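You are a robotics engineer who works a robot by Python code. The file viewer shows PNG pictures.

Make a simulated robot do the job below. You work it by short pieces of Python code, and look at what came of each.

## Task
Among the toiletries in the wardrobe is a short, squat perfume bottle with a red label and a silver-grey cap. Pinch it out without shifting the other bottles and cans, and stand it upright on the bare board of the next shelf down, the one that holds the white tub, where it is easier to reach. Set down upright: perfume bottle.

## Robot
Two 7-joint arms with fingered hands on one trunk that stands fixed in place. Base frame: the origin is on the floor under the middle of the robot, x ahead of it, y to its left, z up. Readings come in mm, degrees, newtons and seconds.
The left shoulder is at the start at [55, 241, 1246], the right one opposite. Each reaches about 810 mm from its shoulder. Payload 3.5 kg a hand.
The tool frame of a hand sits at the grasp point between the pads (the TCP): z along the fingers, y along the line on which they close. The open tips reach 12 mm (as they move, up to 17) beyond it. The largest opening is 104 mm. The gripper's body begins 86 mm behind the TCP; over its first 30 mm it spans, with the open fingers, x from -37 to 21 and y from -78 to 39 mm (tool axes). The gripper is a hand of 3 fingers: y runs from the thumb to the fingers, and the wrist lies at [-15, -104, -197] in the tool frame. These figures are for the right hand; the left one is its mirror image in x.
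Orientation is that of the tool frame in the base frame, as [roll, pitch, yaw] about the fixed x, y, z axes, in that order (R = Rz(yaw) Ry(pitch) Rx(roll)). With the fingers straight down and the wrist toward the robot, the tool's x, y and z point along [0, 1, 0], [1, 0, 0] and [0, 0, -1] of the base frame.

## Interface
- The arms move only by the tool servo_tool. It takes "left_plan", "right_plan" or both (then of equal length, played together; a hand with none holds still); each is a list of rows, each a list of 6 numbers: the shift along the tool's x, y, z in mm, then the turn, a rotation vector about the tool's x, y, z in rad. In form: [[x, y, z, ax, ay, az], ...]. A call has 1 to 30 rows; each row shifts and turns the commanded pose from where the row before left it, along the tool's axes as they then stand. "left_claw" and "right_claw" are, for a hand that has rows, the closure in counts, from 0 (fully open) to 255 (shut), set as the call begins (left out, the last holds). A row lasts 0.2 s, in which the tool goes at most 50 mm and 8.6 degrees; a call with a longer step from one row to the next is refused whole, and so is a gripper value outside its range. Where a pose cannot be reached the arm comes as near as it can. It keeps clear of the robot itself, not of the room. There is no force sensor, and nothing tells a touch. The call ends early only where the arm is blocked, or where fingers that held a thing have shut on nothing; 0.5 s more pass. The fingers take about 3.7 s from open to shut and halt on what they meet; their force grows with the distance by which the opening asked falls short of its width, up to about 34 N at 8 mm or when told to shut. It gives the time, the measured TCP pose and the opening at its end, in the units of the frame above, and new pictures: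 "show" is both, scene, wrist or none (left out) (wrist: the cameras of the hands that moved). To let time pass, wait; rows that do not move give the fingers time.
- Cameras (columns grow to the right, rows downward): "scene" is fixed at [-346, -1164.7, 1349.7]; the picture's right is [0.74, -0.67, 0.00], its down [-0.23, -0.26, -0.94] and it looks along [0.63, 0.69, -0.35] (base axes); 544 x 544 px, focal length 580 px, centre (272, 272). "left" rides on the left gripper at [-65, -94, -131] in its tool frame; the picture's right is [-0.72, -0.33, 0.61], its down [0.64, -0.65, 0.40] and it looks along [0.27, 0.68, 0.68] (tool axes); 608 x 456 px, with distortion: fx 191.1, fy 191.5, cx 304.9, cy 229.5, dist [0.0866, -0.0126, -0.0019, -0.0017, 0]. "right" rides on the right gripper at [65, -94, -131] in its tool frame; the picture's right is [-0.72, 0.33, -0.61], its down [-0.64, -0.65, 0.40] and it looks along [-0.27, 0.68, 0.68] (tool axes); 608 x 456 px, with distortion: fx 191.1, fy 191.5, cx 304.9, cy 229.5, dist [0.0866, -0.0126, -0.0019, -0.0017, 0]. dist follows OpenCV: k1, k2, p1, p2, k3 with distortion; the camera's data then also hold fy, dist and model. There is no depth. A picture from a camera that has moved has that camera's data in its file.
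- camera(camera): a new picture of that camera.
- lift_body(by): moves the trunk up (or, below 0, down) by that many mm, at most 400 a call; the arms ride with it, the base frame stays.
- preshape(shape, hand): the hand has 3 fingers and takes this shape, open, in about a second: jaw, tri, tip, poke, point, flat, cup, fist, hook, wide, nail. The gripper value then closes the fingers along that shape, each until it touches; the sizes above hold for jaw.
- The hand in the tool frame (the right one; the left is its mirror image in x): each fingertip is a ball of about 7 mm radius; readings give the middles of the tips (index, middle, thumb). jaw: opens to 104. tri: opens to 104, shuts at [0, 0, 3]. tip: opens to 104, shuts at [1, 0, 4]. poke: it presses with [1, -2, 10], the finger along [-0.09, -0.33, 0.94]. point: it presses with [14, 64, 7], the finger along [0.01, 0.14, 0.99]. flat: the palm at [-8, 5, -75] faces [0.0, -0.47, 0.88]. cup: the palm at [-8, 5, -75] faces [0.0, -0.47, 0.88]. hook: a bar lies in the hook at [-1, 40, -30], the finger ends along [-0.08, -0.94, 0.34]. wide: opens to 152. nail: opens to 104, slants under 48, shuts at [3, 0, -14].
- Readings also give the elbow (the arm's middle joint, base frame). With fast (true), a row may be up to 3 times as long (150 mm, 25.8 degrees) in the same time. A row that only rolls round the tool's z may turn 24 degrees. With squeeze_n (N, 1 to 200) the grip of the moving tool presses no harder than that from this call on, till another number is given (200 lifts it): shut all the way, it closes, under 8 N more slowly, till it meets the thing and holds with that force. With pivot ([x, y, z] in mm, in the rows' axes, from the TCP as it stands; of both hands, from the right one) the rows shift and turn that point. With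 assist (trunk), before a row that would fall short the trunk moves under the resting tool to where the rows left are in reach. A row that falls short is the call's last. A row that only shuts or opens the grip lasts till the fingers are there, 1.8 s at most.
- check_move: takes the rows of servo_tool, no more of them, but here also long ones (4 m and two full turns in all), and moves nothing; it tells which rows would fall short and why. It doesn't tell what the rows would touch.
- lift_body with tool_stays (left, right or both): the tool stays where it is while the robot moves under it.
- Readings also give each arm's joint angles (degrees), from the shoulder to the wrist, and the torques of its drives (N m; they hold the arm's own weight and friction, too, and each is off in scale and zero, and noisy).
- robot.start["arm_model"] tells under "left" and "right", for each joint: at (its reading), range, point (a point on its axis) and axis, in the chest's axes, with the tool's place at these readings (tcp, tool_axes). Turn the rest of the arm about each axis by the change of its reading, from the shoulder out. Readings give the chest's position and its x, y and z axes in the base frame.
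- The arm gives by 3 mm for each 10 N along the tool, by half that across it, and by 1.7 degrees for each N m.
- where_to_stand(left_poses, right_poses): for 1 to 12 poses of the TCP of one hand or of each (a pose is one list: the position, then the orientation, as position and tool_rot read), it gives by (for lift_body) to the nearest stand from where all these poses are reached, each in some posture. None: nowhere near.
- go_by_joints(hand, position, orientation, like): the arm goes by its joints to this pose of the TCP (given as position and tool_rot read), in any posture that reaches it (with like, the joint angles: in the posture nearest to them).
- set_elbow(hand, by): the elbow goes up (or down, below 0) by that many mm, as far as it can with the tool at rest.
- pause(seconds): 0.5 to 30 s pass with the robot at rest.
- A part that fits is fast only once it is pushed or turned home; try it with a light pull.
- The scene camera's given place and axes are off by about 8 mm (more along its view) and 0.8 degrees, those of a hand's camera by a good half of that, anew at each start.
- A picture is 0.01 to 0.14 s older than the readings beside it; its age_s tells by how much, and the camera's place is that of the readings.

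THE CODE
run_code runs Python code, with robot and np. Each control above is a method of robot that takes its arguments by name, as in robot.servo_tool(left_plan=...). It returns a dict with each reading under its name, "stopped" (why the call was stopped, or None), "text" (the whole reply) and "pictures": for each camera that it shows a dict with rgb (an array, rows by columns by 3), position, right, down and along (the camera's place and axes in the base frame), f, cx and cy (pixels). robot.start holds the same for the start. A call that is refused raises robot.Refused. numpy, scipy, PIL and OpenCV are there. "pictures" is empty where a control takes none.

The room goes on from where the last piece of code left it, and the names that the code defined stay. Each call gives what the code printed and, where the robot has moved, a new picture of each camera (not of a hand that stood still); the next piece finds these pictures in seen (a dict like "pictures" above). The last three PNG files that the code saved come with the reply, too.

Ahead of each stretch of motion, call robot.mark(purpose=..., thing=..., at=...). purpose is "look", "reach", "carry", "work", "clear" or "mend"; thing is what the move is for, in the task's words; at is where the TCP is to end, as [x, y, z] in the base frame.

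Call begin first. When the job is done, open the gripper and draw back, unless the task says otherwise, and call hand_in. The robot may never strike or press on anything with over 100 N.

Request:
begin()

```text
The code runs in /workdir/runs/start0.
time_s: 0.0
left_position: [30.2, 213.7, 514.6]
left_tool_rot: [-139.1, 10.4, 129.6]
left_grip_width: 103.3
left_shape: jaw
left_fingertips: [[-6.4, 59.2, 3.1], [11.2, 59.1, 5.0], [0.2, -58.9, 2.4]]
left_joint angles: [-27.1, 10.7, -7.9, 63.8, 31.8, -27.8, 23.9]
left_joint torques: [-3.81, 1.25, 0.34, 2.32, 0.05, 0.1, -0.03]
left_elbow: [-83.2, 291.5, 979.3]
right_position: [192.7, -288.5, 1273.0]
right_tool_rot: [-179.9, 0.1, 89.8]
right_grip_width: 103.8
right_shape: jaw
right_fingertips: [[6.0, 58.1, 3.7], [-10.5, 59.3, 3.8], [-0.6, -59.1, 2.3]]
right_joint angles: [60.1, 109.4, 20.6, 143.8, 132.4, -95.7, 56.6]
right_joint torques: [-0.53, 4.41, 1.48, -3.68, -0.53, 0.3, 0.04]
right_elbow: [-17.4, -520.6, 1331.3]
trunk travel left (down, up): [-342.0, 412.0]
chest position: [33.5, -0.6, 1248.4]
chest axes: [[0.9954, 0.0, -0.0962], [0.0, 1.0, 0.0], [0.0962, 0.0, 0.9954]]
at 0 s; pictures: scene, right, left
```

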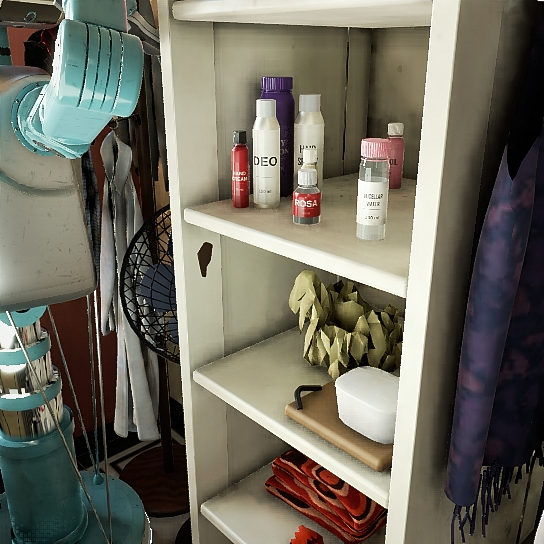

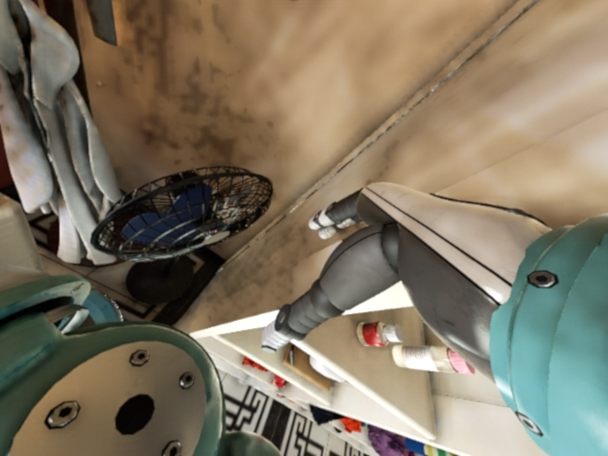

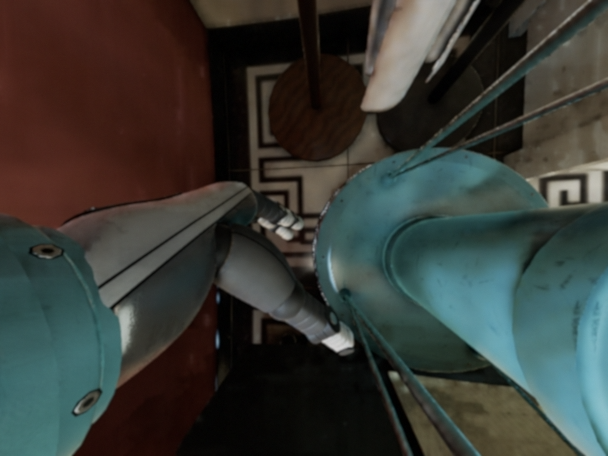

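```python
import json, cv2
from PIL import Image
S=robot.start
print(S.keys())
for k,v in S.items():
    if k not in('pictures','text'): print(k,v)
for c,p in S['pictures'].items():
    print(c,{k:v for k,v in p.items() if k!='rgb'})
def save(p,name,box=None,s=2):
    im=Image.fromarray(np.asarray(p['rgb']).astype(np.uint8))
    if box: im=im.crop(box)
    im=im.resize((int(im.width*s),int(im.height*s)),Image.BICUBIC); im.save(name)
save(S['pictures']['scene'],'a.png',None,2)
save(S['pictures']['right'],'b.png',(180,240,520,456),4)
save(S['pictures']['scene'],'c.png',(170,50,430,310),4)
```

```text
dict_keys(['stopped', 'text', 'time_s', 'left_position', 'left_tool_rot', 'left_grip_width', 'left_shape', 'left_fingertips', 'left_joint angles', 'left_joint torques', 'left_elbow', 'right_position', 'right_tool_rot', 'right_grip_width', 'right_shape', 'right_fingertips', 'right_joint angles', 'right_joint torques', 'right_elbow', 'trunk travel left (down, up)', 'chest position', 'chest axes', 'pictures', 'arm_model'])
stopped None
time_s 0.0
left_position [30.2, 213.7, 514.6]
left_tool_rot [-139.1, 10.4, 129.6]
left_grip_width 103.3
left_shape jaw
left_fingertips [[-6.4, 59.2, 3.1], [11.2, 59.1, 5.0], [0.2, -58.9, 2.4]]
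left_joint angles [-27.1, 10.7, -7.9, 63.8, 31.8, -27.8, 23.9]
left_joint torques [-3.81, 1.25, 0.34, 2.32, 0.05, 0.1, -0.03]
left_elbow [-83.2, 291.5, 979.3]
right_position [192.7, -288.5, 1273.0]
right_tool_rot [-179.9, 0.1, 89.8]
right_grip_width 103.8
right_shape jaw
right_fingertips [[6.0, 58.1, 3.7], [-10.5, 59.3, 3.8], [-0.6, -59.1, 2.3]]
right_joint angles [60.1, 109.4, 20.6, 143.8, 132.4, -95.7, 56.6]
right_joint torques [-0.53, 4.41, 1.48, -3.68, -0.53, 0.3, 0.04]
right_elbow [-17.4, -520.6, 1331.3]
trunk travel left (down, up) [-342.0, 412.0]
chest position [33.5, -0.6, 1248.4]
chest axes [[0.9954, 0.0, -0.0962], [0.0, 1.0, 0.0], [0.0962, 0.0, 0.9954]]
arm_model {'left': {'at': [-27.06, 10.74, -7.91, 63.81, 31.82, -27.78, 23.94], 'range': [[-66.0, 170.0], [-23.0, 147.0], [-147.0, 147.0], [2.0, 144.0], [-164.0, 164.0], [-115.0, 115.0], [-172.0, 172.0]], 'point': [[20.0, 173.5, 0.0], [20.0, 240.5, 0.0], [-20.4, 257.4, -79.2], [-89.8, 292.9, -277.5], [-60.3, 295.9, -366.3], [50.2, 288.5, -519.8], [58.7, 278.4, -573.2]], 'axis': [[0.0, -1.0, 0.0], [0.8906, 0.0, -0.4548], [0.4469, -0.1864, 0.875], [-0.2066, -0.9731, -0.1018], [-0.5838, 0.0391, 0.8109], [0.2385, -0.9465, 0.2173], [-0.1549, 0.1839, 0.9707]], 'slides': [False, False, False, False, False, False, False], 'tcp': [66.0, 214.4, -730.3], 'tool_axes': [[-0.607, 0.7575, -0.2403], [0.7157, 0.3896, -0.5796], [-0.3454, -0.5238, -0.7787]]}, 'right': {'at': [60.12, 109.41, 20.63, 143.81, 132.44, -95.68, 56.65], 'range': [[-66.0, 170.0], [-23.0, 147.0], [-147.0, 147.0], [2.0, 144.0], [-164.0, 164.0], [-115.0, 115.0], [-172.0, 172.0]], 'point': [[20.0, -173.5, 0.0], [20.0, -240.5, 0.0], [-6.1, -325.9, 15.0], [-61.8, -521.6, 78.0], [-32.5, -460.9, 143.0], [31.4, -303.7, 226.9], [68.6, -303.7, 186.3]], 'axis': [[0.0,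 -1.0, 0.0], [-0.4981, 0.0, -0.8671], [-0.2882, -0.9432, 0.1655], [-0.9409, 0.311, 0.1341], [0.3377, 0.8304, 0.4433], [0.6154, -0.5511, 0.5635], [0.6753, -0.0001, -0.7376]], 'slides': [False, False, False, False, False, False, False], 'tcp': [154.3, -288.6, 40.5], 'tool_axes': [[0.0012, 1.0, 0.001], [0.9954, -0.0013, 0.0954], [0.0954, 0.0009, -0.9954]]}}
scene {'position': array([ -346. , -1164.7,  1349.7]), 'right': array([ 0.7397, -0.673 ,  0.    ]), 'down': array([-0.2333, -0.2564, -0.938 ]), 'along': array([ 0.6312,  0.6938, -0.3467]), 'f': 579.8, 'cx': 272.0, 'cy': 272.0, 'age_s': 0.06}
right {'position': array([  99.6, -223.7, 1404.5]), 'right': array([ 0.3268, -0.7203,  0.6119]), 'down': array([-0.6535, -0.64  , -0.4043]), 'along': array([ 0.6828, -0.2677, -0.6798]), 'f': 191.1, 'cx': 304.9, 'cy': 229.5, 'fy': 191.5, 'dist': array([ 0.0866, -0.0126, -0.0019, -0.0017,  0.    ]), 'model': 'radial', 'age_s': 0.032}
left {'position': array([ 63.5, 196.6, 684.2]), 'right': array([-0.0209, -0.9932, -0.1141]), 'down': array([-0.9998,  0.0203,  0.0054]), 'along': array([-0.0031,  0.1142, -0.9934]), 'f': 191.1, 'cx': 304.9, 'cy': 229.5, 'fy': 191.5, 'dist': array([ 0.0866, -0.0126, -0.0019, -0.0017,  0.    ]), 'model': 'radial', 'age_s': 0.033}
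at 0 s; pictures: a.png, b.png, c.png
```

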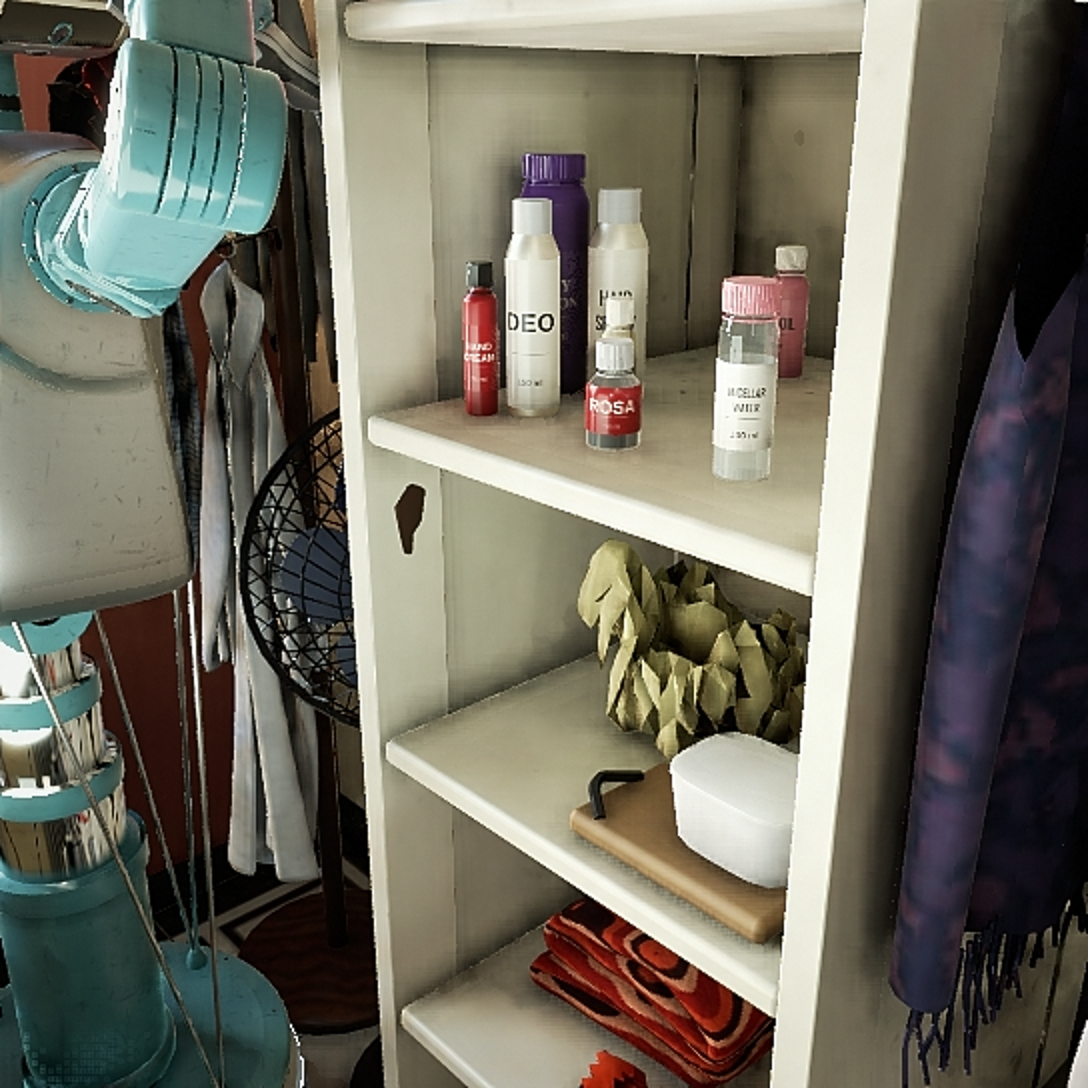

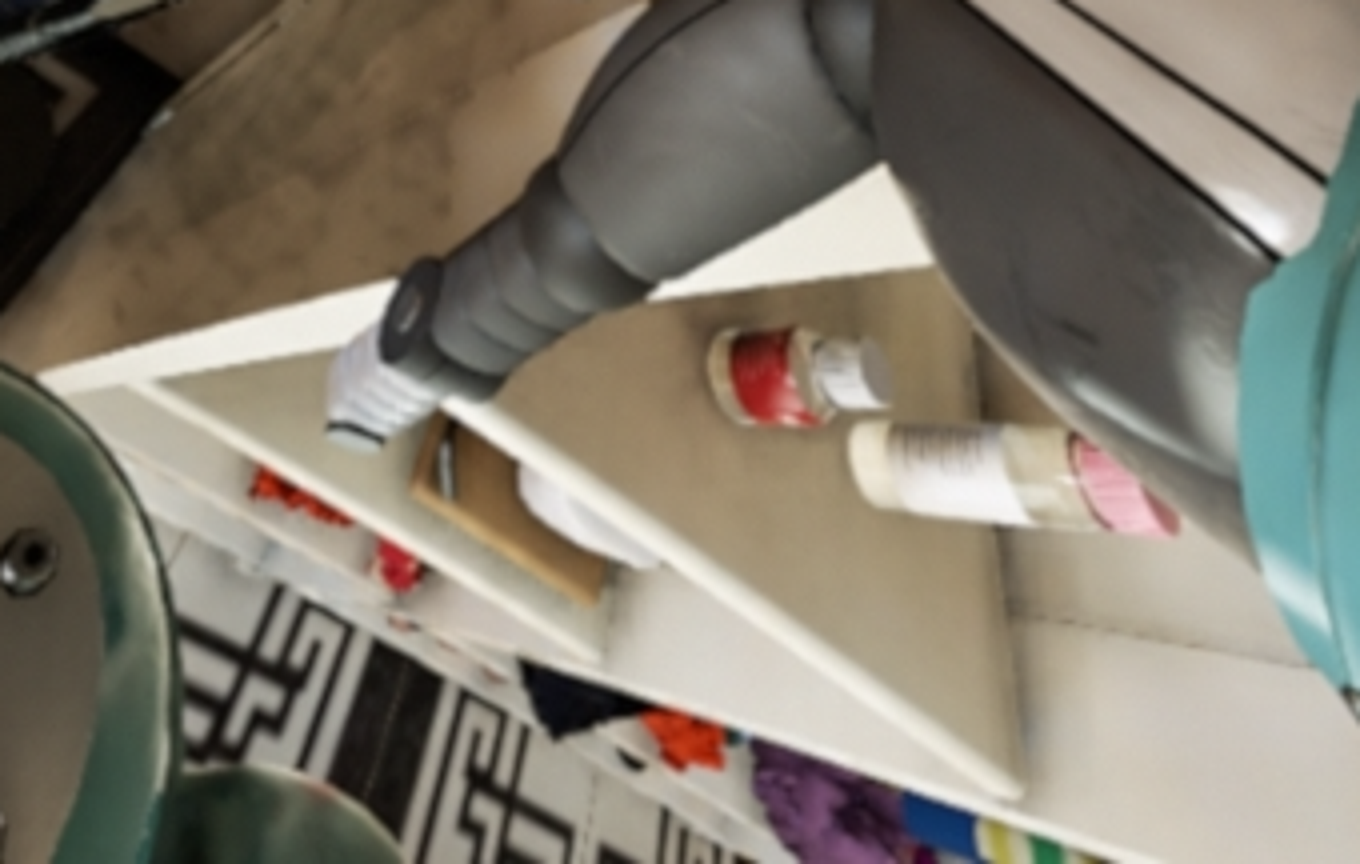

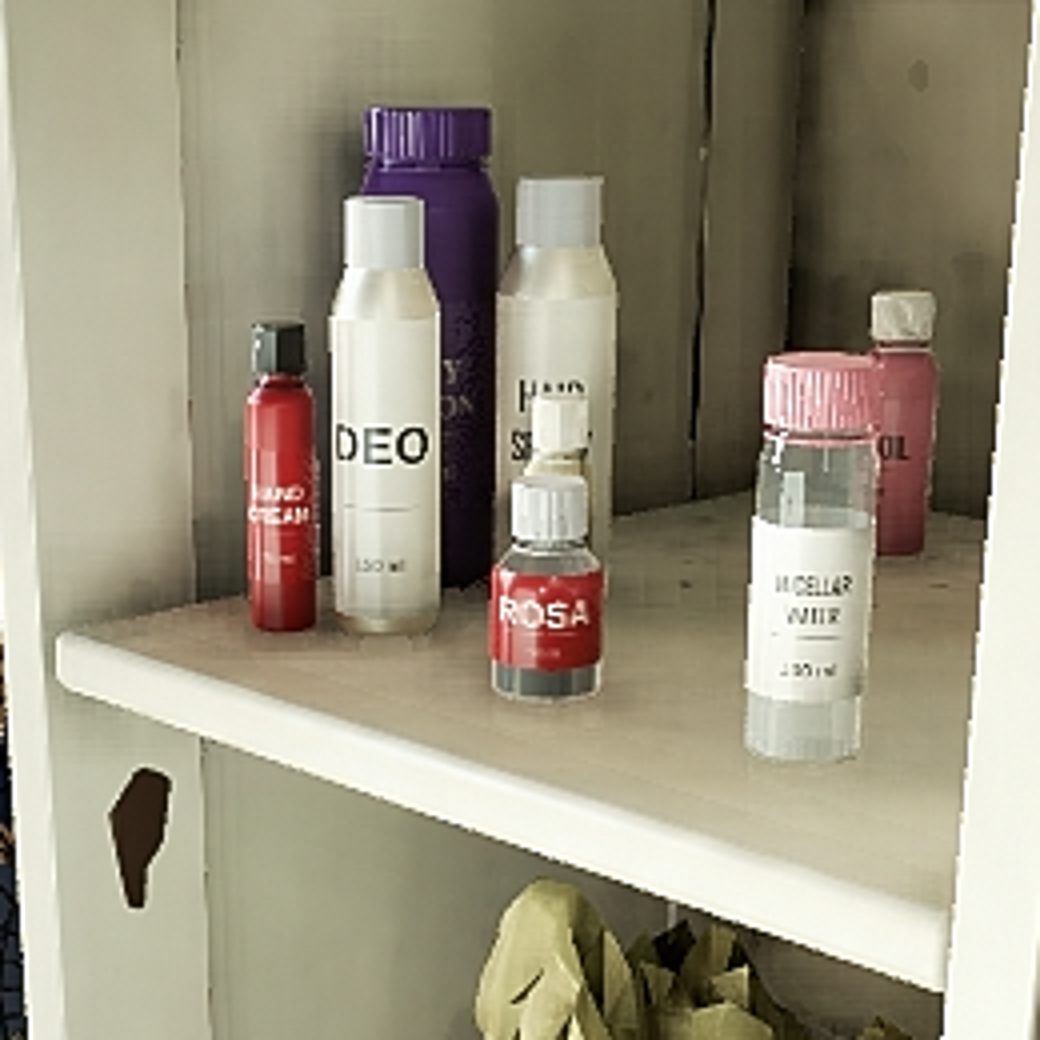

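```python
from scipy.spatial.transform import Rotation as Rot
def ray(p,uv):
    u,v=uv
    if 'dist' in p:
        K=np.array([[p['f'],0,p['cx']],[0,p['fy'],p['cy']],[0,0,1.]])
        x,y=cv2.undistortPointsIter(np.array([[[u,v]]],float),K,np.array(p['dist'],float),None,None,(3,100,1e-9))[0,0]
    else:
        x,y=(u-p['cx'])/p['f'],(v-p['cy'])/p['f']
    d=p['along']+x*p['right']+y*p['down']
    return np.array(p['position'],float),d/np.linalg.norm(d)
def proj(p,X):
    X=np.atleast_2d(np.array(X,float))-p['position']
    c=np.stack([X@p['right'],X@p['down'],X@p['along']],1)
    if 'dist' in p:
        K=np.array([[p['f'],0,p['cx']],[0,p['fy'],p['cy']],[0,0,1.]])
        return cv2.projectPoints(c,np.zeros(3),np.zeros(3),K,np.array(p['dist'],float))[0][:,0]
    return np.stack([p['cx']+p['f']*c[:,0]/c[:,2],p['cy']+p['f']*c[:,1]/c[:,2]],1)
def tri(*rs):
    A=np.zeros((3,3));b=np.zeros(3)
    for o,d in rs:
        M=np.eye(3)-np.outer(d,d);A+=M;b+=M@o
    X=np.linalg.solve(A,b)
    return X.round(1),[round(float(np.linalg.norm(np.cross(X-o,d))),1) for o,d in rs]
def onz(p,uv,z):
    o,d=ray(p,uv);return (o+d*(z-o[2])/d[2]).round(1)
sc=S['pictures']['scene'];r0=S['pictures']['right']
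def B(x,y): return (180+x/4-.5,240+y/4-.5)
def C(x,y): return (170+x/4-.5,50+y/4-.5)
def A(x,y): return (x/2-.5,y/2-.5)
print('cap top',tri(ray(sc,C(549,480)),ray(r0,B(876,372))))
print('rosa base',tri(ray(sc,C(546,688)),ray(r0,B(735,375))))
print('mic top',tri(ray(sc,C(822,360)),ray(r0,B(1165,495))))
print('mic base',tri(ray(sc,C(802,745)),ray(r0,B(872,463))))
print('board corner',tri(ray(sc,A(572,815)),ray(r0,B(415,487))))
print('board corner2',tri(ray(sc,A(762,930)),ray(r0,B(597,600))))
print('lower shelf left corner',tri(ray(sc,A(388,742)),ray(r0,B(150,380))))
```

```text
cap top (array([ 276.3, -557.6, 1192.2]), [0.5, 0.5])
rosa base (array([ 277. , -558.9, 1113. ]), [0.9, 0.9])
mic top (array([ 285.1, -674.7, 1246.3]), [1.0, 1.0])
mic base (array([ 288.9, -674.1, 1112.9]), [0.5, 0.5])
board corner (array([ 220.1, -579.1,  814.8]), [3.0, 3.0])
board corner2 (array([ 223.5, -771.1,  813.1]), [3.9, 3.9])
lower shelf left corner (array([ 191.3, -367.9,  805.5]), [7.9, 7.9])
at 0 s; pictures: none, as the robot has not moved
```

```python
z=1113
for n,uv in dict(edgeL=C(62,637),edgeM=C(500,768),edgeR=C(950,915),wallL=C(200,603),back=C(770,492),cream=C(283,622),deo=C(387,622),purple=C(440,575),oil=C(893,548),mic=C(802,745),rosa=C(546,686)).items(): print(n,onz(sc,uv,z))
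for n,uv in dict(e1=B(470,402),e2=B(750,590),e3=B(1022,785),w=B(985,420),w2=B(1000,600)).items(): print(n,onz(r0,uv,z))
for z in(790,800,810):
  print(z)
  for n,uv in dict(edgeL=A(388,742),edgeM=A(600,872),edgeR=A(776,985),wall=A(450,716),wall2=A(590,656),plant=A(670,755),plantL=A(615,725)).items(): print(n,onz(sc,uv,z))
  for n,uv in dict(e1=B(160,380),e2=B(600,655)).items(): print(n,onz(r0,uv,z))
save(sc,'a.png',(170,240,430,500),4)
save(r0,'b.png',None,2)
save(sc,'c.png',(275,135,340,235),10)
```

```text
edgeL [ 182.5 -367.8 1113. ]
edgeM [ 189.1 -622.5 1113. ]
edgeR [ 185.3 -810.2 1113. ]
wallL [ 262.7 -357.5 1113. ]
back [ 655.8 -357.6 1113. ]
cream [ 267.5 -409.5 1113. ]
deo [ 300.4 -439.5 1113. ]
purple [ 379.8 -387.7 1113. ]
oil [ 585.1 -492.9 1113. ]
mic [ 287.4 -674.9 1113. ]
rosa [ 276.8 -558.3 1113. ]
e1 [ 193.8 -411.3 1113. ]
e2 [ 197.9 -582.4 1113. ]
e3 [ 200. -790. 1113.]
w [ 371.3 -798.5 1113. ]
w2 [ 273.2 -790.6 1113. ]
790
edgeL [ 197.5 -344.7  790. ]
edgeM [ 203.9 -624.8  790. ]
edgeR [ 203.7 -796.3  790. ]
wall [ 272.8 -344.1  790. ]
wall2 [ 471.5 -340.   790. ]
plant [ 378.5 -541.9  790. ]
plantL [ 381.2 -467.4  790. ]
e1 [ 203.8 -381.3  790. ]
e2 [ 202.8 -809.3  790. ]
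800
edgeL [ 187.8 -359.4  800. ]
edgeM [ 194.1 -634.5  800. ]
edgeR [ 193.9 -802.9  800. ]
wall [ 261.7 -358.7  800. ]
wall2 [ 456.9 -354.7  800. ]
plant [ 365.6 -553.   800. ]
plantL [ 368.2 -479.8  800. ]
e1 [ 202.1 -378.7  800. ]
e2 [ 201.1 -799.8  800. ]
810
edgeL [ 178.1 -374.   810. ]
edgeM [ 184.2 -644.1  810. ]
edgeR [ 184.  -809.5  810. ]
wall [ 250.6 -373.4  810. ]
wall2 [ 442.3 -369.5  810. ]
plant [ 352.6 -564.1  810. ]
plantL [ 355.2 -492.3  810. ]
e1 [ 200.4 -376.2  810. ]
e2 [ 199.4 -790.3  810. ]
at 0 s; pictures: a.png, b.png, c.png
```

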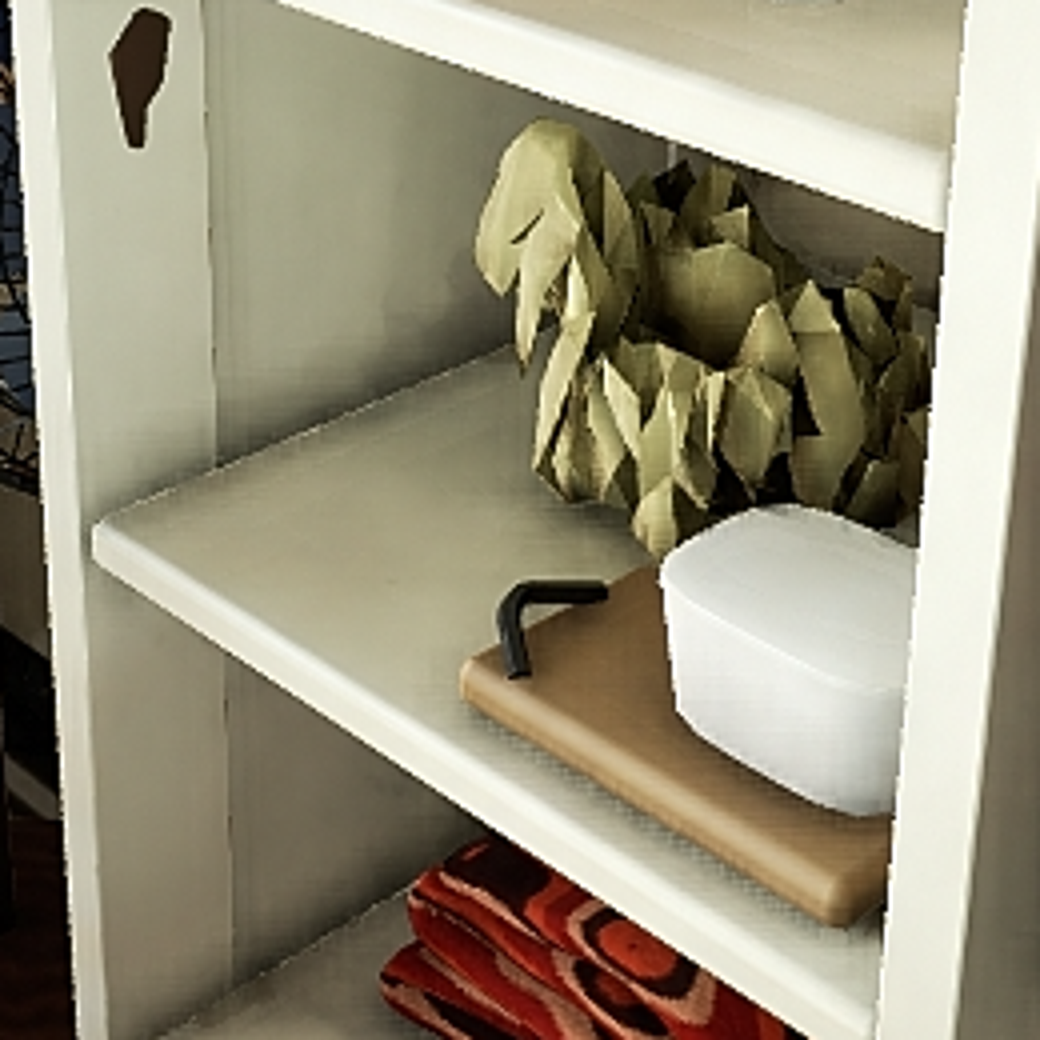

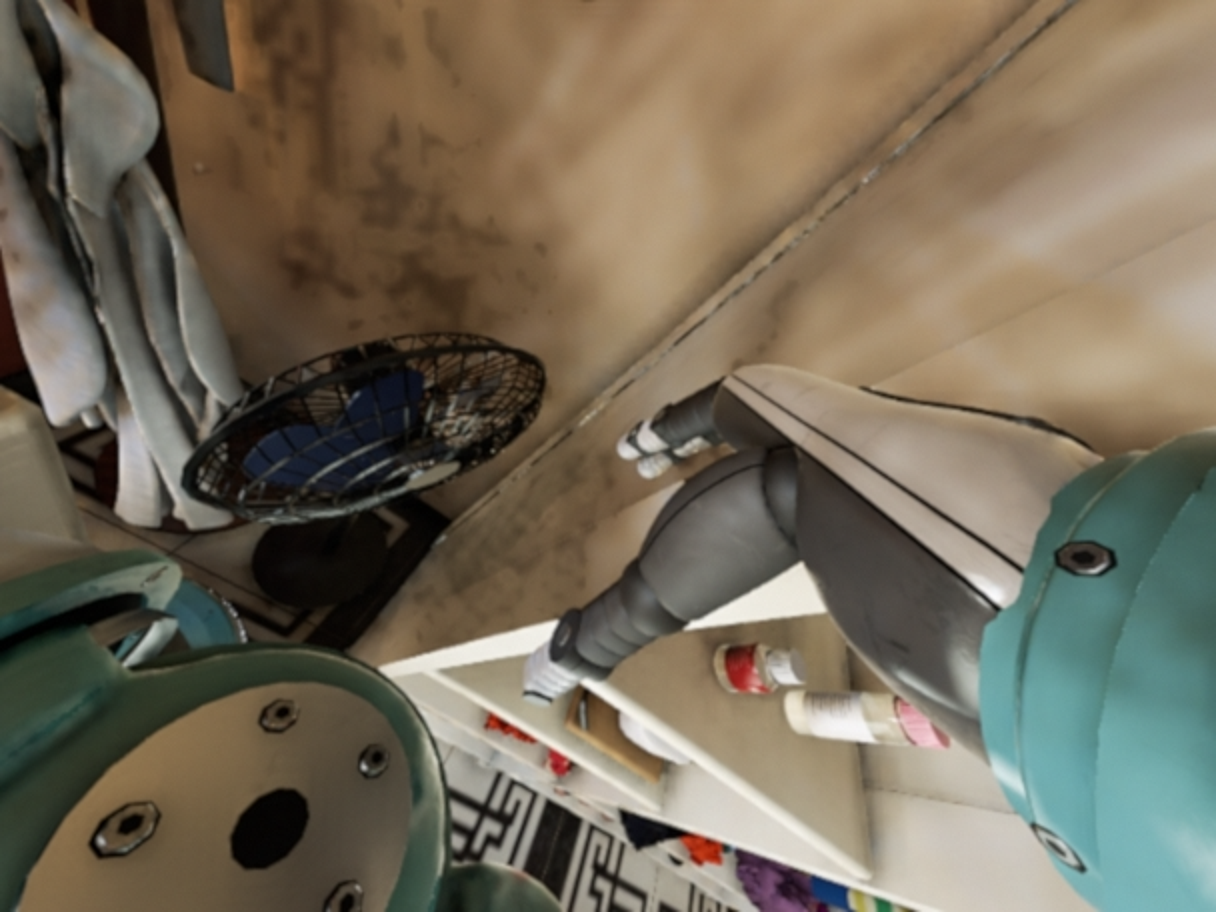

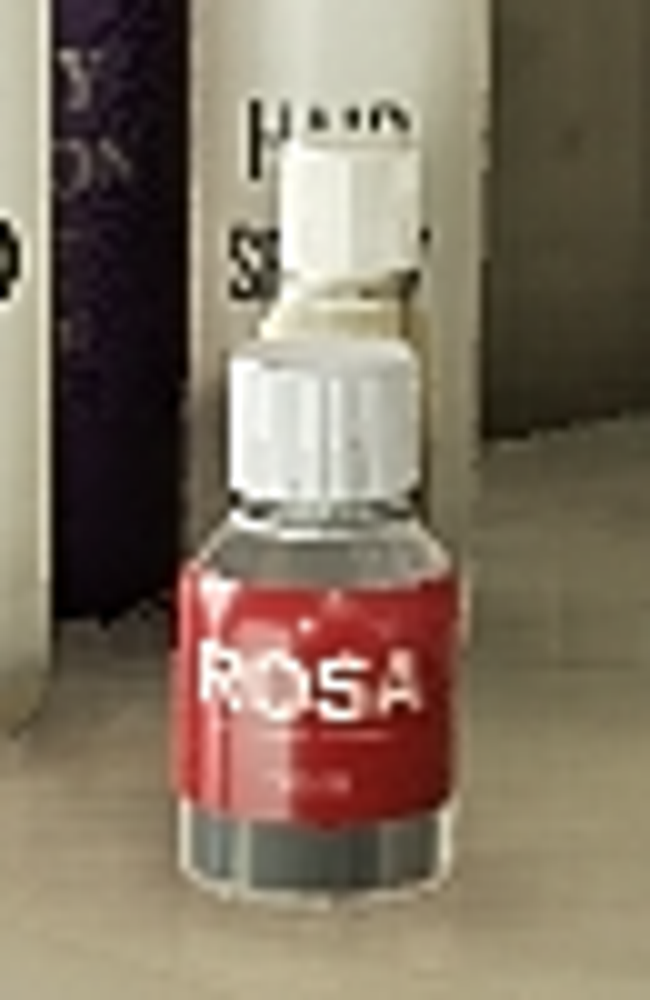

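```python
from scipy.spatial.transform import Slerp
def Rof(psi,th):
    p,t=np.radians([psi,th])
    z=np.array([np.cos(t)*np.cos(p),np.cos(t)*np.sin(p),-np.sin(t)]);y=np.array([np.sin(p),-np.cos(p),0])
    return np.stack([np.cross(y,z),y,z],1)
def rpy(R): return Rot.from_matrix(R).as_euler('xyz',degrees=True).round(2).tolist()
def Rrpy(a): return Rot.from_euler('xyz',a,degrees=True).as_matrix()
def rows_of(poses):
    out=[]
    for (p0,R0),(p1,R1) in zip(poses[:-1],poses[1:]):
        out.append(list(map(float,R0.T@(np.array(p1)-p0)))+list(map(float,Rot.from_matrix(R0.T@R1).as_rotvec())))
    return out
# left wall front edge
def onx(p,uv,x):
    o,d=ray(p,uv);return (o+d*(x-o[0])/d[0]).round(1)
def ony(p,uv,y):
    o,d=ray(p,uv);return (o+d*(y-o[1])/d[1]).round(1)
def vline(*rs):
    A_=[];b=[]
    for o,d in rs:
        n=np.array([-d[1],d[0]]);n/=np.linalg.norm(n);A_.append(n);b.append(n@o[:2])
    return np.linalg.lstsq(np.array(A_),np.array(b),rcond=None)[0].round(1)
print('inner front',vline(ray(sc,C(45,600)),ray(r0,B(800,282))))
print('outer front',vline(ray(sc,C(2,600)),ray(r0,B(250,315))))
print('top shelf',onx(sc,A(350,38),188),onx(sc,A(350,5),188),onx(sc,A(372,442),188),onx(sc,A(372,418),188))
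for psi in(0,15):
  for th in(15,25):
    o=rpy(Rof(psi,th))
    r=robot.where_to_stand(right_poses=[[277,-558,1143]+o,[130,-558,1170]+o,[130,-490,860]+o,[260,-480,830]+o])
    print(psi,th,r['text'])
p0=np.array(S['right_position']);R0=Rrpy(S['right_tool_rot'])
r=robot.check_move(right_plan=rows_of([(p0,R0),(np.array([90,-300,1260.]),R0),(np.array([90,-450,1220.]),Rof(50,60)),(np.array([130,-570,1180.]),Rof(10,25))]))
print(r)
```

```text
inner front [ 185.4 -352.1]
outer front [ 183.8 -321.1]
top shelf [ 188.  -358.6 1405.3] [ 188.  -360.9 1427.9] [ 188.  -359.1 1090. ] [ 188.  -361.1 1111.3]
0 15 by: 100.0
0 25 by: 100.0
15 15 by: 0.0
15 25 by: 0.0
{'stopped': None, 'text': 'right hand would fall short: row 1, 2, 3 (row 1: joint 4 at its end (1 is at the shoulder); short by 93.0 mm and 0.0 degrees; another posture of the arm reaches the last pose; with assist the robot looks for a place from which the rows are in reach)\nright fingertips at the last pose, as now bent (base frame): [[146.0, -626.0, 1184.0], [140.0, -628.0, 1168.0], [122.0, -512.0, 1179.0]]', 'right hand would fall short': 'row 1, 2, 3 (row 1: joint 4 at its end (1 is at the shoulder); short by 93.0 mm and 0.0 degrees; another posture of the arm reaches the last pose; with assist the robot looks for a place from which the rows are in reach)', 'right fingertips at the last pose, as now bent (base frame)': [[146.0, -626.0, 1184.0], [140.0, -628.0, 1168.0], [122.0, -512.0, 1179.0]], 'pictures': {}}
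at 0 s; pictures: scene
```

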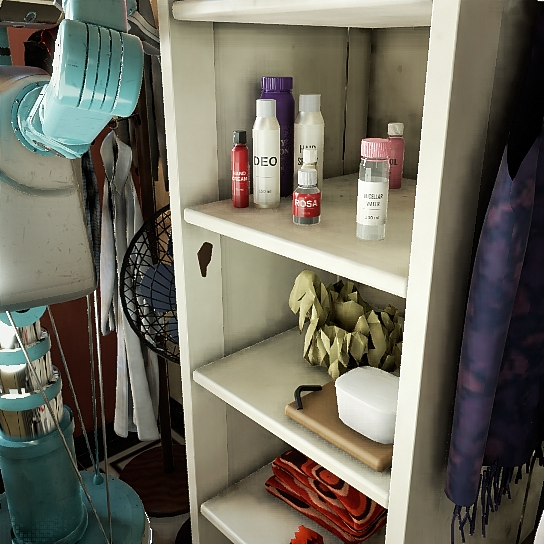

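```python
from scipy.optimize import least_squares
M=S['arm_model']['right']
q0=np.array(M['at']);PT=np.array(M['point']);AX=np.array(M['axis']);AX/=np.linalg.norm(AX,axis=1)[:,None]
RG=np.array(M['range']);TC=np.array(M['tcp']);TA=np.array(M['tool_axes']).T
CP=np.array(S['chest position']);CA=np.array(S['chest axes']).T
def rod(a,t):
    K=np.array([[0,-a[2],a[1]],[a[2],0,-a[0]],[-a[1],a[0],0]]);return np.eye(3)+np.sin(t)*K+(1-np.cos(t))*K@K
def fk(q,dz=0):
    R=CA.copy();t=CP+[0,0,dz];pts=[]
    for i in range(7):
        pts.append(R@PT[i]+t)
        Ri=rod(AX[i],np.radians(q[i]-q0[i]))
        t=t+R@(PT[i]-Ri@PT[i]);R=R@Ri
    return R@TC+t,R@TA,np.array(pts)
print(fk(q0))
def ik(p,R,qi,dz=0,w=0.02,qref=None):
    qref=qi if qref is None else qref
    def f(q):
        a,b,_=fk(q,dz)
        return np.r_[a-p,200*Rot.from_matrix(R.T@b).as_rotvec(),w*(q-qref)]
    s=least_squares(f,np.clip(qi,RG[:,0]+.01,RG[:,1]-.01),bounds=(RG[:,0],RG[:,1]),max_nfev=60)
    return s.x,np.linalg.norm(s.fun[:6])
np.set_printoptions(suppress=True,linewidth=200,precision=1)
rng=np.random.default_rng(0)
for name,p,R in[('pre',[130,-575,1175],Rof(10,25)),('grasp',[277,-558,1143],Rof(10,25)),('place',[260,-480,830],Rof(10,25))]:
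  for dz in(0,100):
    print(name,dz);out=[]
    for k in range(14):
        q,e=ik(np.array(p),R,rng.uniform(RG[:,0],RG[:,1]),dz,w=0.003)
        if e<1: out.append(np.r_[q,fk(q,dz)[2][3]])
    for o in sorted(out,key=lambda o:(o[5]>0,o[0])): print('  ',o.round())
```

```text
(array([ 190.98632, -289.2    , 1273.87004]), array([[ 1.2906800e-03,  9.9999864e-01, -7.9632000e-04],
       [ 1.0000000e+00, -1.3000000e-03,  9.0000000e-04],
       [ 8.7996000e-04, -7.9632000e-04, -9.9999864e-01]]), array([[  53.408  , -174.1    , 1246.476  ],
       [  53.408  , -241.1    , 1246.476  ],
       [  28.87106, -326.5    , 1263.91782],
       [ -20.51212, -522.2    , 1331.98636],
       [  14.9061 , -461.5    , 1393.8687 ],
       [  86.58334, -304.3    , 1471.23558],
       [ 119.7065 , -304.3    , 1427.2437 ]]))
pre 0
   [ -42.   10.  109.  132.   93.  -68.   56. -169. -322. 1057.]
   [   3.  147. -119.  132.  -87.  -86.  -85.   48. -426. 1486.]
   [   3.  147. -119.  132.  -87.  -86.  -85.   48. -426. 1486.]
   [ 170.   39.   62.  132.  -82.  -99.  -83.   99. -450. 1461.]
   [ -42.   10.  109.  132.  -87.   69. -124. -167. -322. 1055.]
   [ -25.   17.  114.  132.  -94.   87. -124.  -99. -354. 1010.]
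   [   0.   29.  119.  132. -105.  115. -129.   17. -409.  997.]
   [   3.  147. -119.  132.   93.   86.   95.   48. -426. 1486.]
   [ 170.   39.   62.  132.   98.   99.   97.   99. -450. 1461.]
pre 100
   [ -66.    1.   78.  128.  109.  -29.   30. -230. -274. 1245.]
   [ -36.  119.  -95.  128.  -66. -115.  -92.  132. -519. 1438.]
   [  10.   14.  120.  128.   68. -112.   28.   62. -341. 1060.]
   [  13.   16.  121.  128.   66. -115.   27.   75. -348. 1064.]
   [  13.   16.  121.  128.   66. -115.   27.   75. -348. 1064.]
   [ 144.   61.   85.  128.  -66. -115.  -92.  132. -519. 1438.]
   [ -33.   -1.   97.  128.  -91.   65. -142. -137. -267. 1112.]
   [  13.   16.  121.  128. -114.  115. -153.   75. -348. 1064.]
   [  50.  147. -127.  128.   86.   52.   78. -126. -425. 1507.]
   [ 151.   61.   80.  128.  112.  111.   87.  119. -518. 1450.]
   [ 165.   59.   72.  128.  108.  104.   84.   91. -514. 1473.]
grasp 0
   [ -66.   27.   80.  141.   49.  -37.  105. -186. -405. 1160.]
   [   5.   17.   84.  141.   52.  -94.   58.   53. -357.  966.]
   [  36.  146.  -89.  141.  -52.  -41. -121.  -67. -434. 1447.]
   [ 138.   26.  100.  141.  -49. -100.  -75.  247. -400. 1417.]
   [ -66.   28.   80.  141. -131.   36.  -74. -186. -406. 1161.]
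   [  42.  146.  -90.  141.  130.   38.   54.  -85. -434. 1435.]
   [ 139.   26.  100.  141.  131.   99.  104.  243. -401. 1420.]
grasp 100
   [  17.   -1.   91.  134.   48.  -89.   29.  111. -262. 1050.]
   [  53.    5.  109.  134.   28. -114.   -2.  265. -295. 1136.]
   [  85.  138. -121.  134.  -40.  -30. -164. -153. -462. 1371.]
   [ 103.  147. -123.  134.  -12.  -21.  158. -182. -427. 1302.]
   [ 103.  147. -123.  134.  -11.  -21.  157. -182. -426. 1300.]
   [ 105.   32.  123.  134.  -26. -115.  -69.  296. -421. 1373.]
   [  16.  124.  -90.  134.  126.   67.   59.   27. -508. 1487.]
   [  27.  124.  -97.  134.  126.   62.   55.   -4. -507. 1480.]
   [  70.  132. -116.  134.  131.   39.   32. -117. -482. 1415.]
   [ 116.   37.  122.  134.  146.  110.  101.  269. -444. 1411.]
   [ 164.   54.  106.  134.  129.   83.   72.  119. -500. 1489.]
place 0
   [ -34.   -7.   41.  109.   92.  -13.   -1. -124. -223. 1001.]
   [ -27.  -14.   50.  109.   86.  -24.   -1.  -92. -190.  986.]
   [ -24.  -16.   54.  109.   84.  -27.   -2.  -80. -181.  981.]
   [ -47.   14.   22.  109.   88.   13.   21. -161. -323. 1049.]
   [ -42.    3.   31.  109.   16.    2.   85. -151. -273. 1025.]
   [ -40.    0.   34.  109.  -67.    4.  165. -145. -258. 1018.]
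   [   7.   77.  -90.  109.  126.   87.   47.   55. -529. 1153.]
   [  23.   77. -109.  109.  128.   90.   49.   73. -528. 1153.]
   [ 140.  110.  147.  109.  117.   73.   39.  -15. -519. 1146.]
place 100
   [ -33.   10.   20.   81. -149.  -20. -109. -108. -304. 1098.]
   [ -33.   42.  -21.   81.  -87.  -51. -136.  -68. -434. 1147.]
   [ -24.   -4.   40.   81.  143.  -21.  -58.  -79. -239. 1074.]
   [ -21.   53.  -46.   81.  -72.  -65. -133.  -18. -470. 1162.]
   [ -18.  -10.   52.   81.  119.  -28.  -43.  -51. -211. 1064.]
   [  29.   56. -125.   81.  -41.  -92. -116.  113. -477. 1166.]
   [  31.   55. -129.   81.  -39.  -93. -115.  121. -474. 1165.]
   [ 166.  124.  122.   81.  -67.  -71. -131.    4. -479. 1165.]
   [ -23.   -5.   43.   81.  -43.   22.  126.  -74. -233. 1072.]
   [ -17.   55.  -53.   81.  111.   69.   48.   -5. -476. 1164.]
   [ -14.  -12.   58.   81.  -69.   33.  141.  -35. -200. 1060.]
   [  -6.   58.  -71.   81.  118.   75.   51.   26. -484. 1167.]
at 0 s; pictures: none, as the robot has not moved
```

```python
HS=np.array([[6,59,3,9],[-11,59,4,9],[0,-60,2,9],[-2,56,-25,20],[-2,45,-55,25],[-5,15,-88,28],[0,-53,-30,15],[0,-42,-65,22],[-8,-15,-102,30],[-8,-48,-112,31],[-12,-50,-135,38],[-15,-78,-162,46],[-15,-104,-197,52],[65,-94,-131,30]],float)
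def sdbox(P,lo,hi):
    lo=np.array(lo,float);hi=np.array(hi,float)
    d=np.abs(P-(lo+hi)/2)-(hi-lo)/2
    return np.linalg.norm(np.maximum(d,0),axis=1)+np.minimum(d.max(1),0)
def sdseg(P,a,b):
    t=np.clip((P-a)@(b-a)/((b-a)@(b-a)),0,1);return np.linalg.norm(P-a-t[:,None]*(b-a),axis=1)
def clear(q,dz=0):
    p,R,J=fk(q,dz)
    H=HS[:,:3]@R.T+p
    arm=np.array([J[3],(J[3]+J[4])/2,J[4],(J[4]+J[5])/2])
    P=np.r_[H,arm];rr=np.r_[HS[:,3],65,60,55,50]
    w=sdbox(P,[183,-1600,0],[700,-321,2100])-rr
    t=sdbox(P,[-90,-165,880+dz],[130,165,1300+dz])-rr
    h=sdbox(P,[-50,-110,1300+dz],[140,110,1560+dz])-rr
    u=sdseg(H,J[1]+[0,40,0],J[3])-HS[:,3]-65
    return w,np.minimum(t,h),u,p,R,J
print([c.round() for c in clear(q0)[:3]])
print('head',ony(sc,(62,12),-60),ony(sc,(0,12),-100),'torso',ony(sc,(95,285),-130),ony(sc,(0,310),-150))
PSI,TH=15,22
Rg=Rof(PSI,TH);dirg=np.array([np.cos(np.radians(PSI)),np.sin(np.radians(PSI)),0])
pg=np.array([275,-558.5,1143]);ppre=pg-115*dirg+[0,0,25]
qe,e=ik(ppre,Rg,np.array([-30,20,105,132,90,-75,56.]),w=0.01);print(qe,e,fk(qe)[2][3])
from math import comb
N=24;ss=np.linspace(0,1,N+1)
def bez(Cp,s):
    n=len(Cp)-1
    return sum(comb(n,i)*np.outer(s**i*(1-s)**(n-i),Cp[i]) for i in range(n+1))
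def res(x):
    Q=bez(np.r_[[q0],x.reshape(-1,7),[qe]],ss);out=[0.5*np.diff(Q,axis=0).ravel()];Ps=[]
    for s,q in zip(ss,Q):
        w,t,u,p,R,J=clear(q);Ps.append(p)
        m=min(40,5+250*s)
        out+= [np.maximum(m-w,0),np.maximum(25-t,0),np.maximum(25-u,0),5*np.maximum(q-(RG[:,1]-min(5,40*s)),0),5*np.maximum(RG[:,0]+6-q,0)]
    out.append(0.2*np.diff(Ps,axis=0).ravel())
    return np.concatenate(out)
x0=np.array([q0+(qe-q0)*k/5 for k in range(1,5)]);x0[:2]+=[25,0,0,-15,0,0,0]
sol=least_squares(res,x0.ravel(),max_nfev=40);print(sol.cost)
Q=bez(np.r_[[q0],sol.x.reshape(-1,7),[qe]],ss)
for q in Q:
    w,t,u,p,R,J=clear(q);print(q.round(),p.round(),np.round(rpy(R)),'el',J[3].round(),'wr',J[5].round(),round(w.min()),round(t.min()),round(u.min()))
```

```text
[array([ 29.,  12.,  52.,  10.,   5.,  -1.,  40.,  25.,  -5.,  15.,   8.,  26.,  45.,  99., 139., 126., 113.,  82.]), array([159., 172., 115., 152., 142., 134., 109., 110., 129., 127., 137., 148., 142.,  84., 294., 273., 256., 205.]), array([137., 140.,  22., 128., 120., 103.,  29.,  48.,  83.,  63.,  72.,  70.,  85.,  63.])]
head [ 145.1  -60.  1427.3] [  22.1 -100.  1419.7] torso [ 117.4 -130.   923.9] [ -71.1 -150.   932.5]
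[-30.3  17.4 104.9 126.8  89.1 -75.5  52.8] 0.00025857709075396745 [-116.1 -357.8 1024.1]
3600.3261282298727
[ 60. 109.  21. 144. 132. -96.  57.] [ 191. -289. 1274.] [-180.   -0.   90.] el [ -21. -522. 1332.] wr [  87. -304. 1471.] -5 84 22
[ 58. 108.  30. 142. 133. -94.  49.] [ 189. -279. 1300.] [172.   4.  99.] el [ -15. -524. 1329.] wr [  60. -302. 1481.] 13 84 24
[ 56. 105.  40. 141. 133. -94.  43.] [ 183. -271. 1323.] [165.   9. 107.] el [  -6. -528. 1325.] wr [  35. -304. 1488.] 29 90 25
[ 53. 102.  50. 139. 134. -95.  39.] [ 173. -268. 1342.] [160.  13. 112.] el [   5. -532. 1317.] wr [  11. -312. 1491.] 40 100 25
[ 49.  98.  59. 137. 135. -96.  35.] [ 161. -268. 1357.] [155.  15. 116.] el [  17. -536. 1306.] wr [  -9. -327. 1490.] 50 114 25
[ 45.  94.  68. 135. 136. -97.  33.] [ 148. -272. 1367.] [150.  16. 119.] el [  31. -540. 1291.] wr [ -25. -348. 1487.] 53 116 24
[ 41.  90.  76. 133. 137. -98.  31.] [ 136. -279. 1374.] [146.  16. 122.] el [  43. -543. 1272.] wr [ -38. -373. 1479.] 54 123 24
[ 37.  85.  83. 132. 139. -99.  30.] [ 125. -289. 1377.] [142.  14. 125.] el [  55. -544. 1250.] wr [ -47. -401. 1468.] 50 132 25
[  33.   80.   89.  130.  140. -100.   29.] [ 115. -301. 1377.] [137.  11. 127.] el [  65. -543. 1225.] wr [ -52. -430. 1453.] 44 142 27
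[  30.   75.   95.  128.  141. -100.   29.] [ 107. -315. 1375.] [132.   7. 129.] el [  73. -539. 1197.] wr [ -55. -459. 1433.] 40 154 31
[  26.   69.  100.  127.  142. -100.   29.] [ 100. -329. 1372.] [127.   2. 131.] el [  77. -533. 1168.] wr [ -57. -485. 1409.] 40 168 36
[  22.   63.  104.  125.  142. -100.   29.] [  95. -344. 1366.] [122.  -3. 133.] el [  78. -523. 1138.] wr [ -58. -507. 1382.] 40 183 43
[ 18.  57. 108. 124. 142. -99.  30.] [  92. -360. 1360.] [116.  -9. 133.] el [  76. -509. 1107.] wr [ -60. -524. 1352.] 42 197 50
[ 15.  51. 112. 124. 141. -98.  31.] [  91. -377. 1352.] [111. -16. 134.] el [  70. -493. 1079.] wr [ -64. -535. 1321.] 48 205 59
[ 11.  45. 115. 123. 139. -97.  33.] [  92. -395. 1343.] [105. -23. 134.] el [  60. -473. 1052.] wr [ -70. -540. 1291.] 46 213 69
[  7.  39. 118. 123. 136. -95.  34.] [  94. -414. 1331.] [ 99. -31. 133.] el [  46. -452. 1029.] wr [ -79. -539. 1263.] 44 222 81
[  3.  34. 121. 124. 133. -94.  36.] [  96. -435. 1317.] [ 95. -40. 131.] el [  30. -429. 1010.] wr [ -89. -533. 1240.] 41 199 94
[ -1.  28. 123. 124. 128. -93.  39.] [  98. -456. 1300.] [ 91. -50. 127.] el [  10. -405.  995.] wr [-101. -524. 1223.] 40 175 108
[ -5.  23. 125. 125. 123. -91.  41.] [  99. -479. 1280.] [ 90. -59. 122.] el [ -11. -383.  987.] wr [-112. -513. 1213.] 42 153 124
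[ -9.  19. 126. 126. 117. -90.  44.] [  98. -502. 1259.] [ 93. -68. 112.] el [ -33. -363.  983.] wr [-121. -502. 1210.] 48 133 142
[-14.  16. 126. 127. 110. -88.  46.] [  95. -525. 1237.] [107. -75.  91.] el [ -55. -347.  984.] wr [-125. -494. 1212.] 56 117 146
[-18.  14. 124. 128. 104. -86.  49.] [  94. -546. 1217.] [137. -78.  57.] el [ -76. -337.  990.] wr [-123. -492. 1218.] 62 107 145
[-22.  13. 121. 128.  98. -84.  51.] [ 100. -566. 1200.] [163. -76.  28.] el [ -94. -334.  999.] wr [-112. -498. 1225.] 58 104 145
[-27.  14. 115. 128.  92. -80.  52.] [ 121. -582. 1185.] [174. -72.  16.] el [-108. -341. 1011.] wr [ -88. -514. 1230.] 38 112 146
[-30.  17. 105. 127.  89. -75.  53.] [ 164. -588. 1168.] [-180.  -68.   15.] el [-116. -358. 1024.] wr [ -45. -536. 1228.] -10 130 148
at 0 s; pictures: none, as the robot has not moved
```

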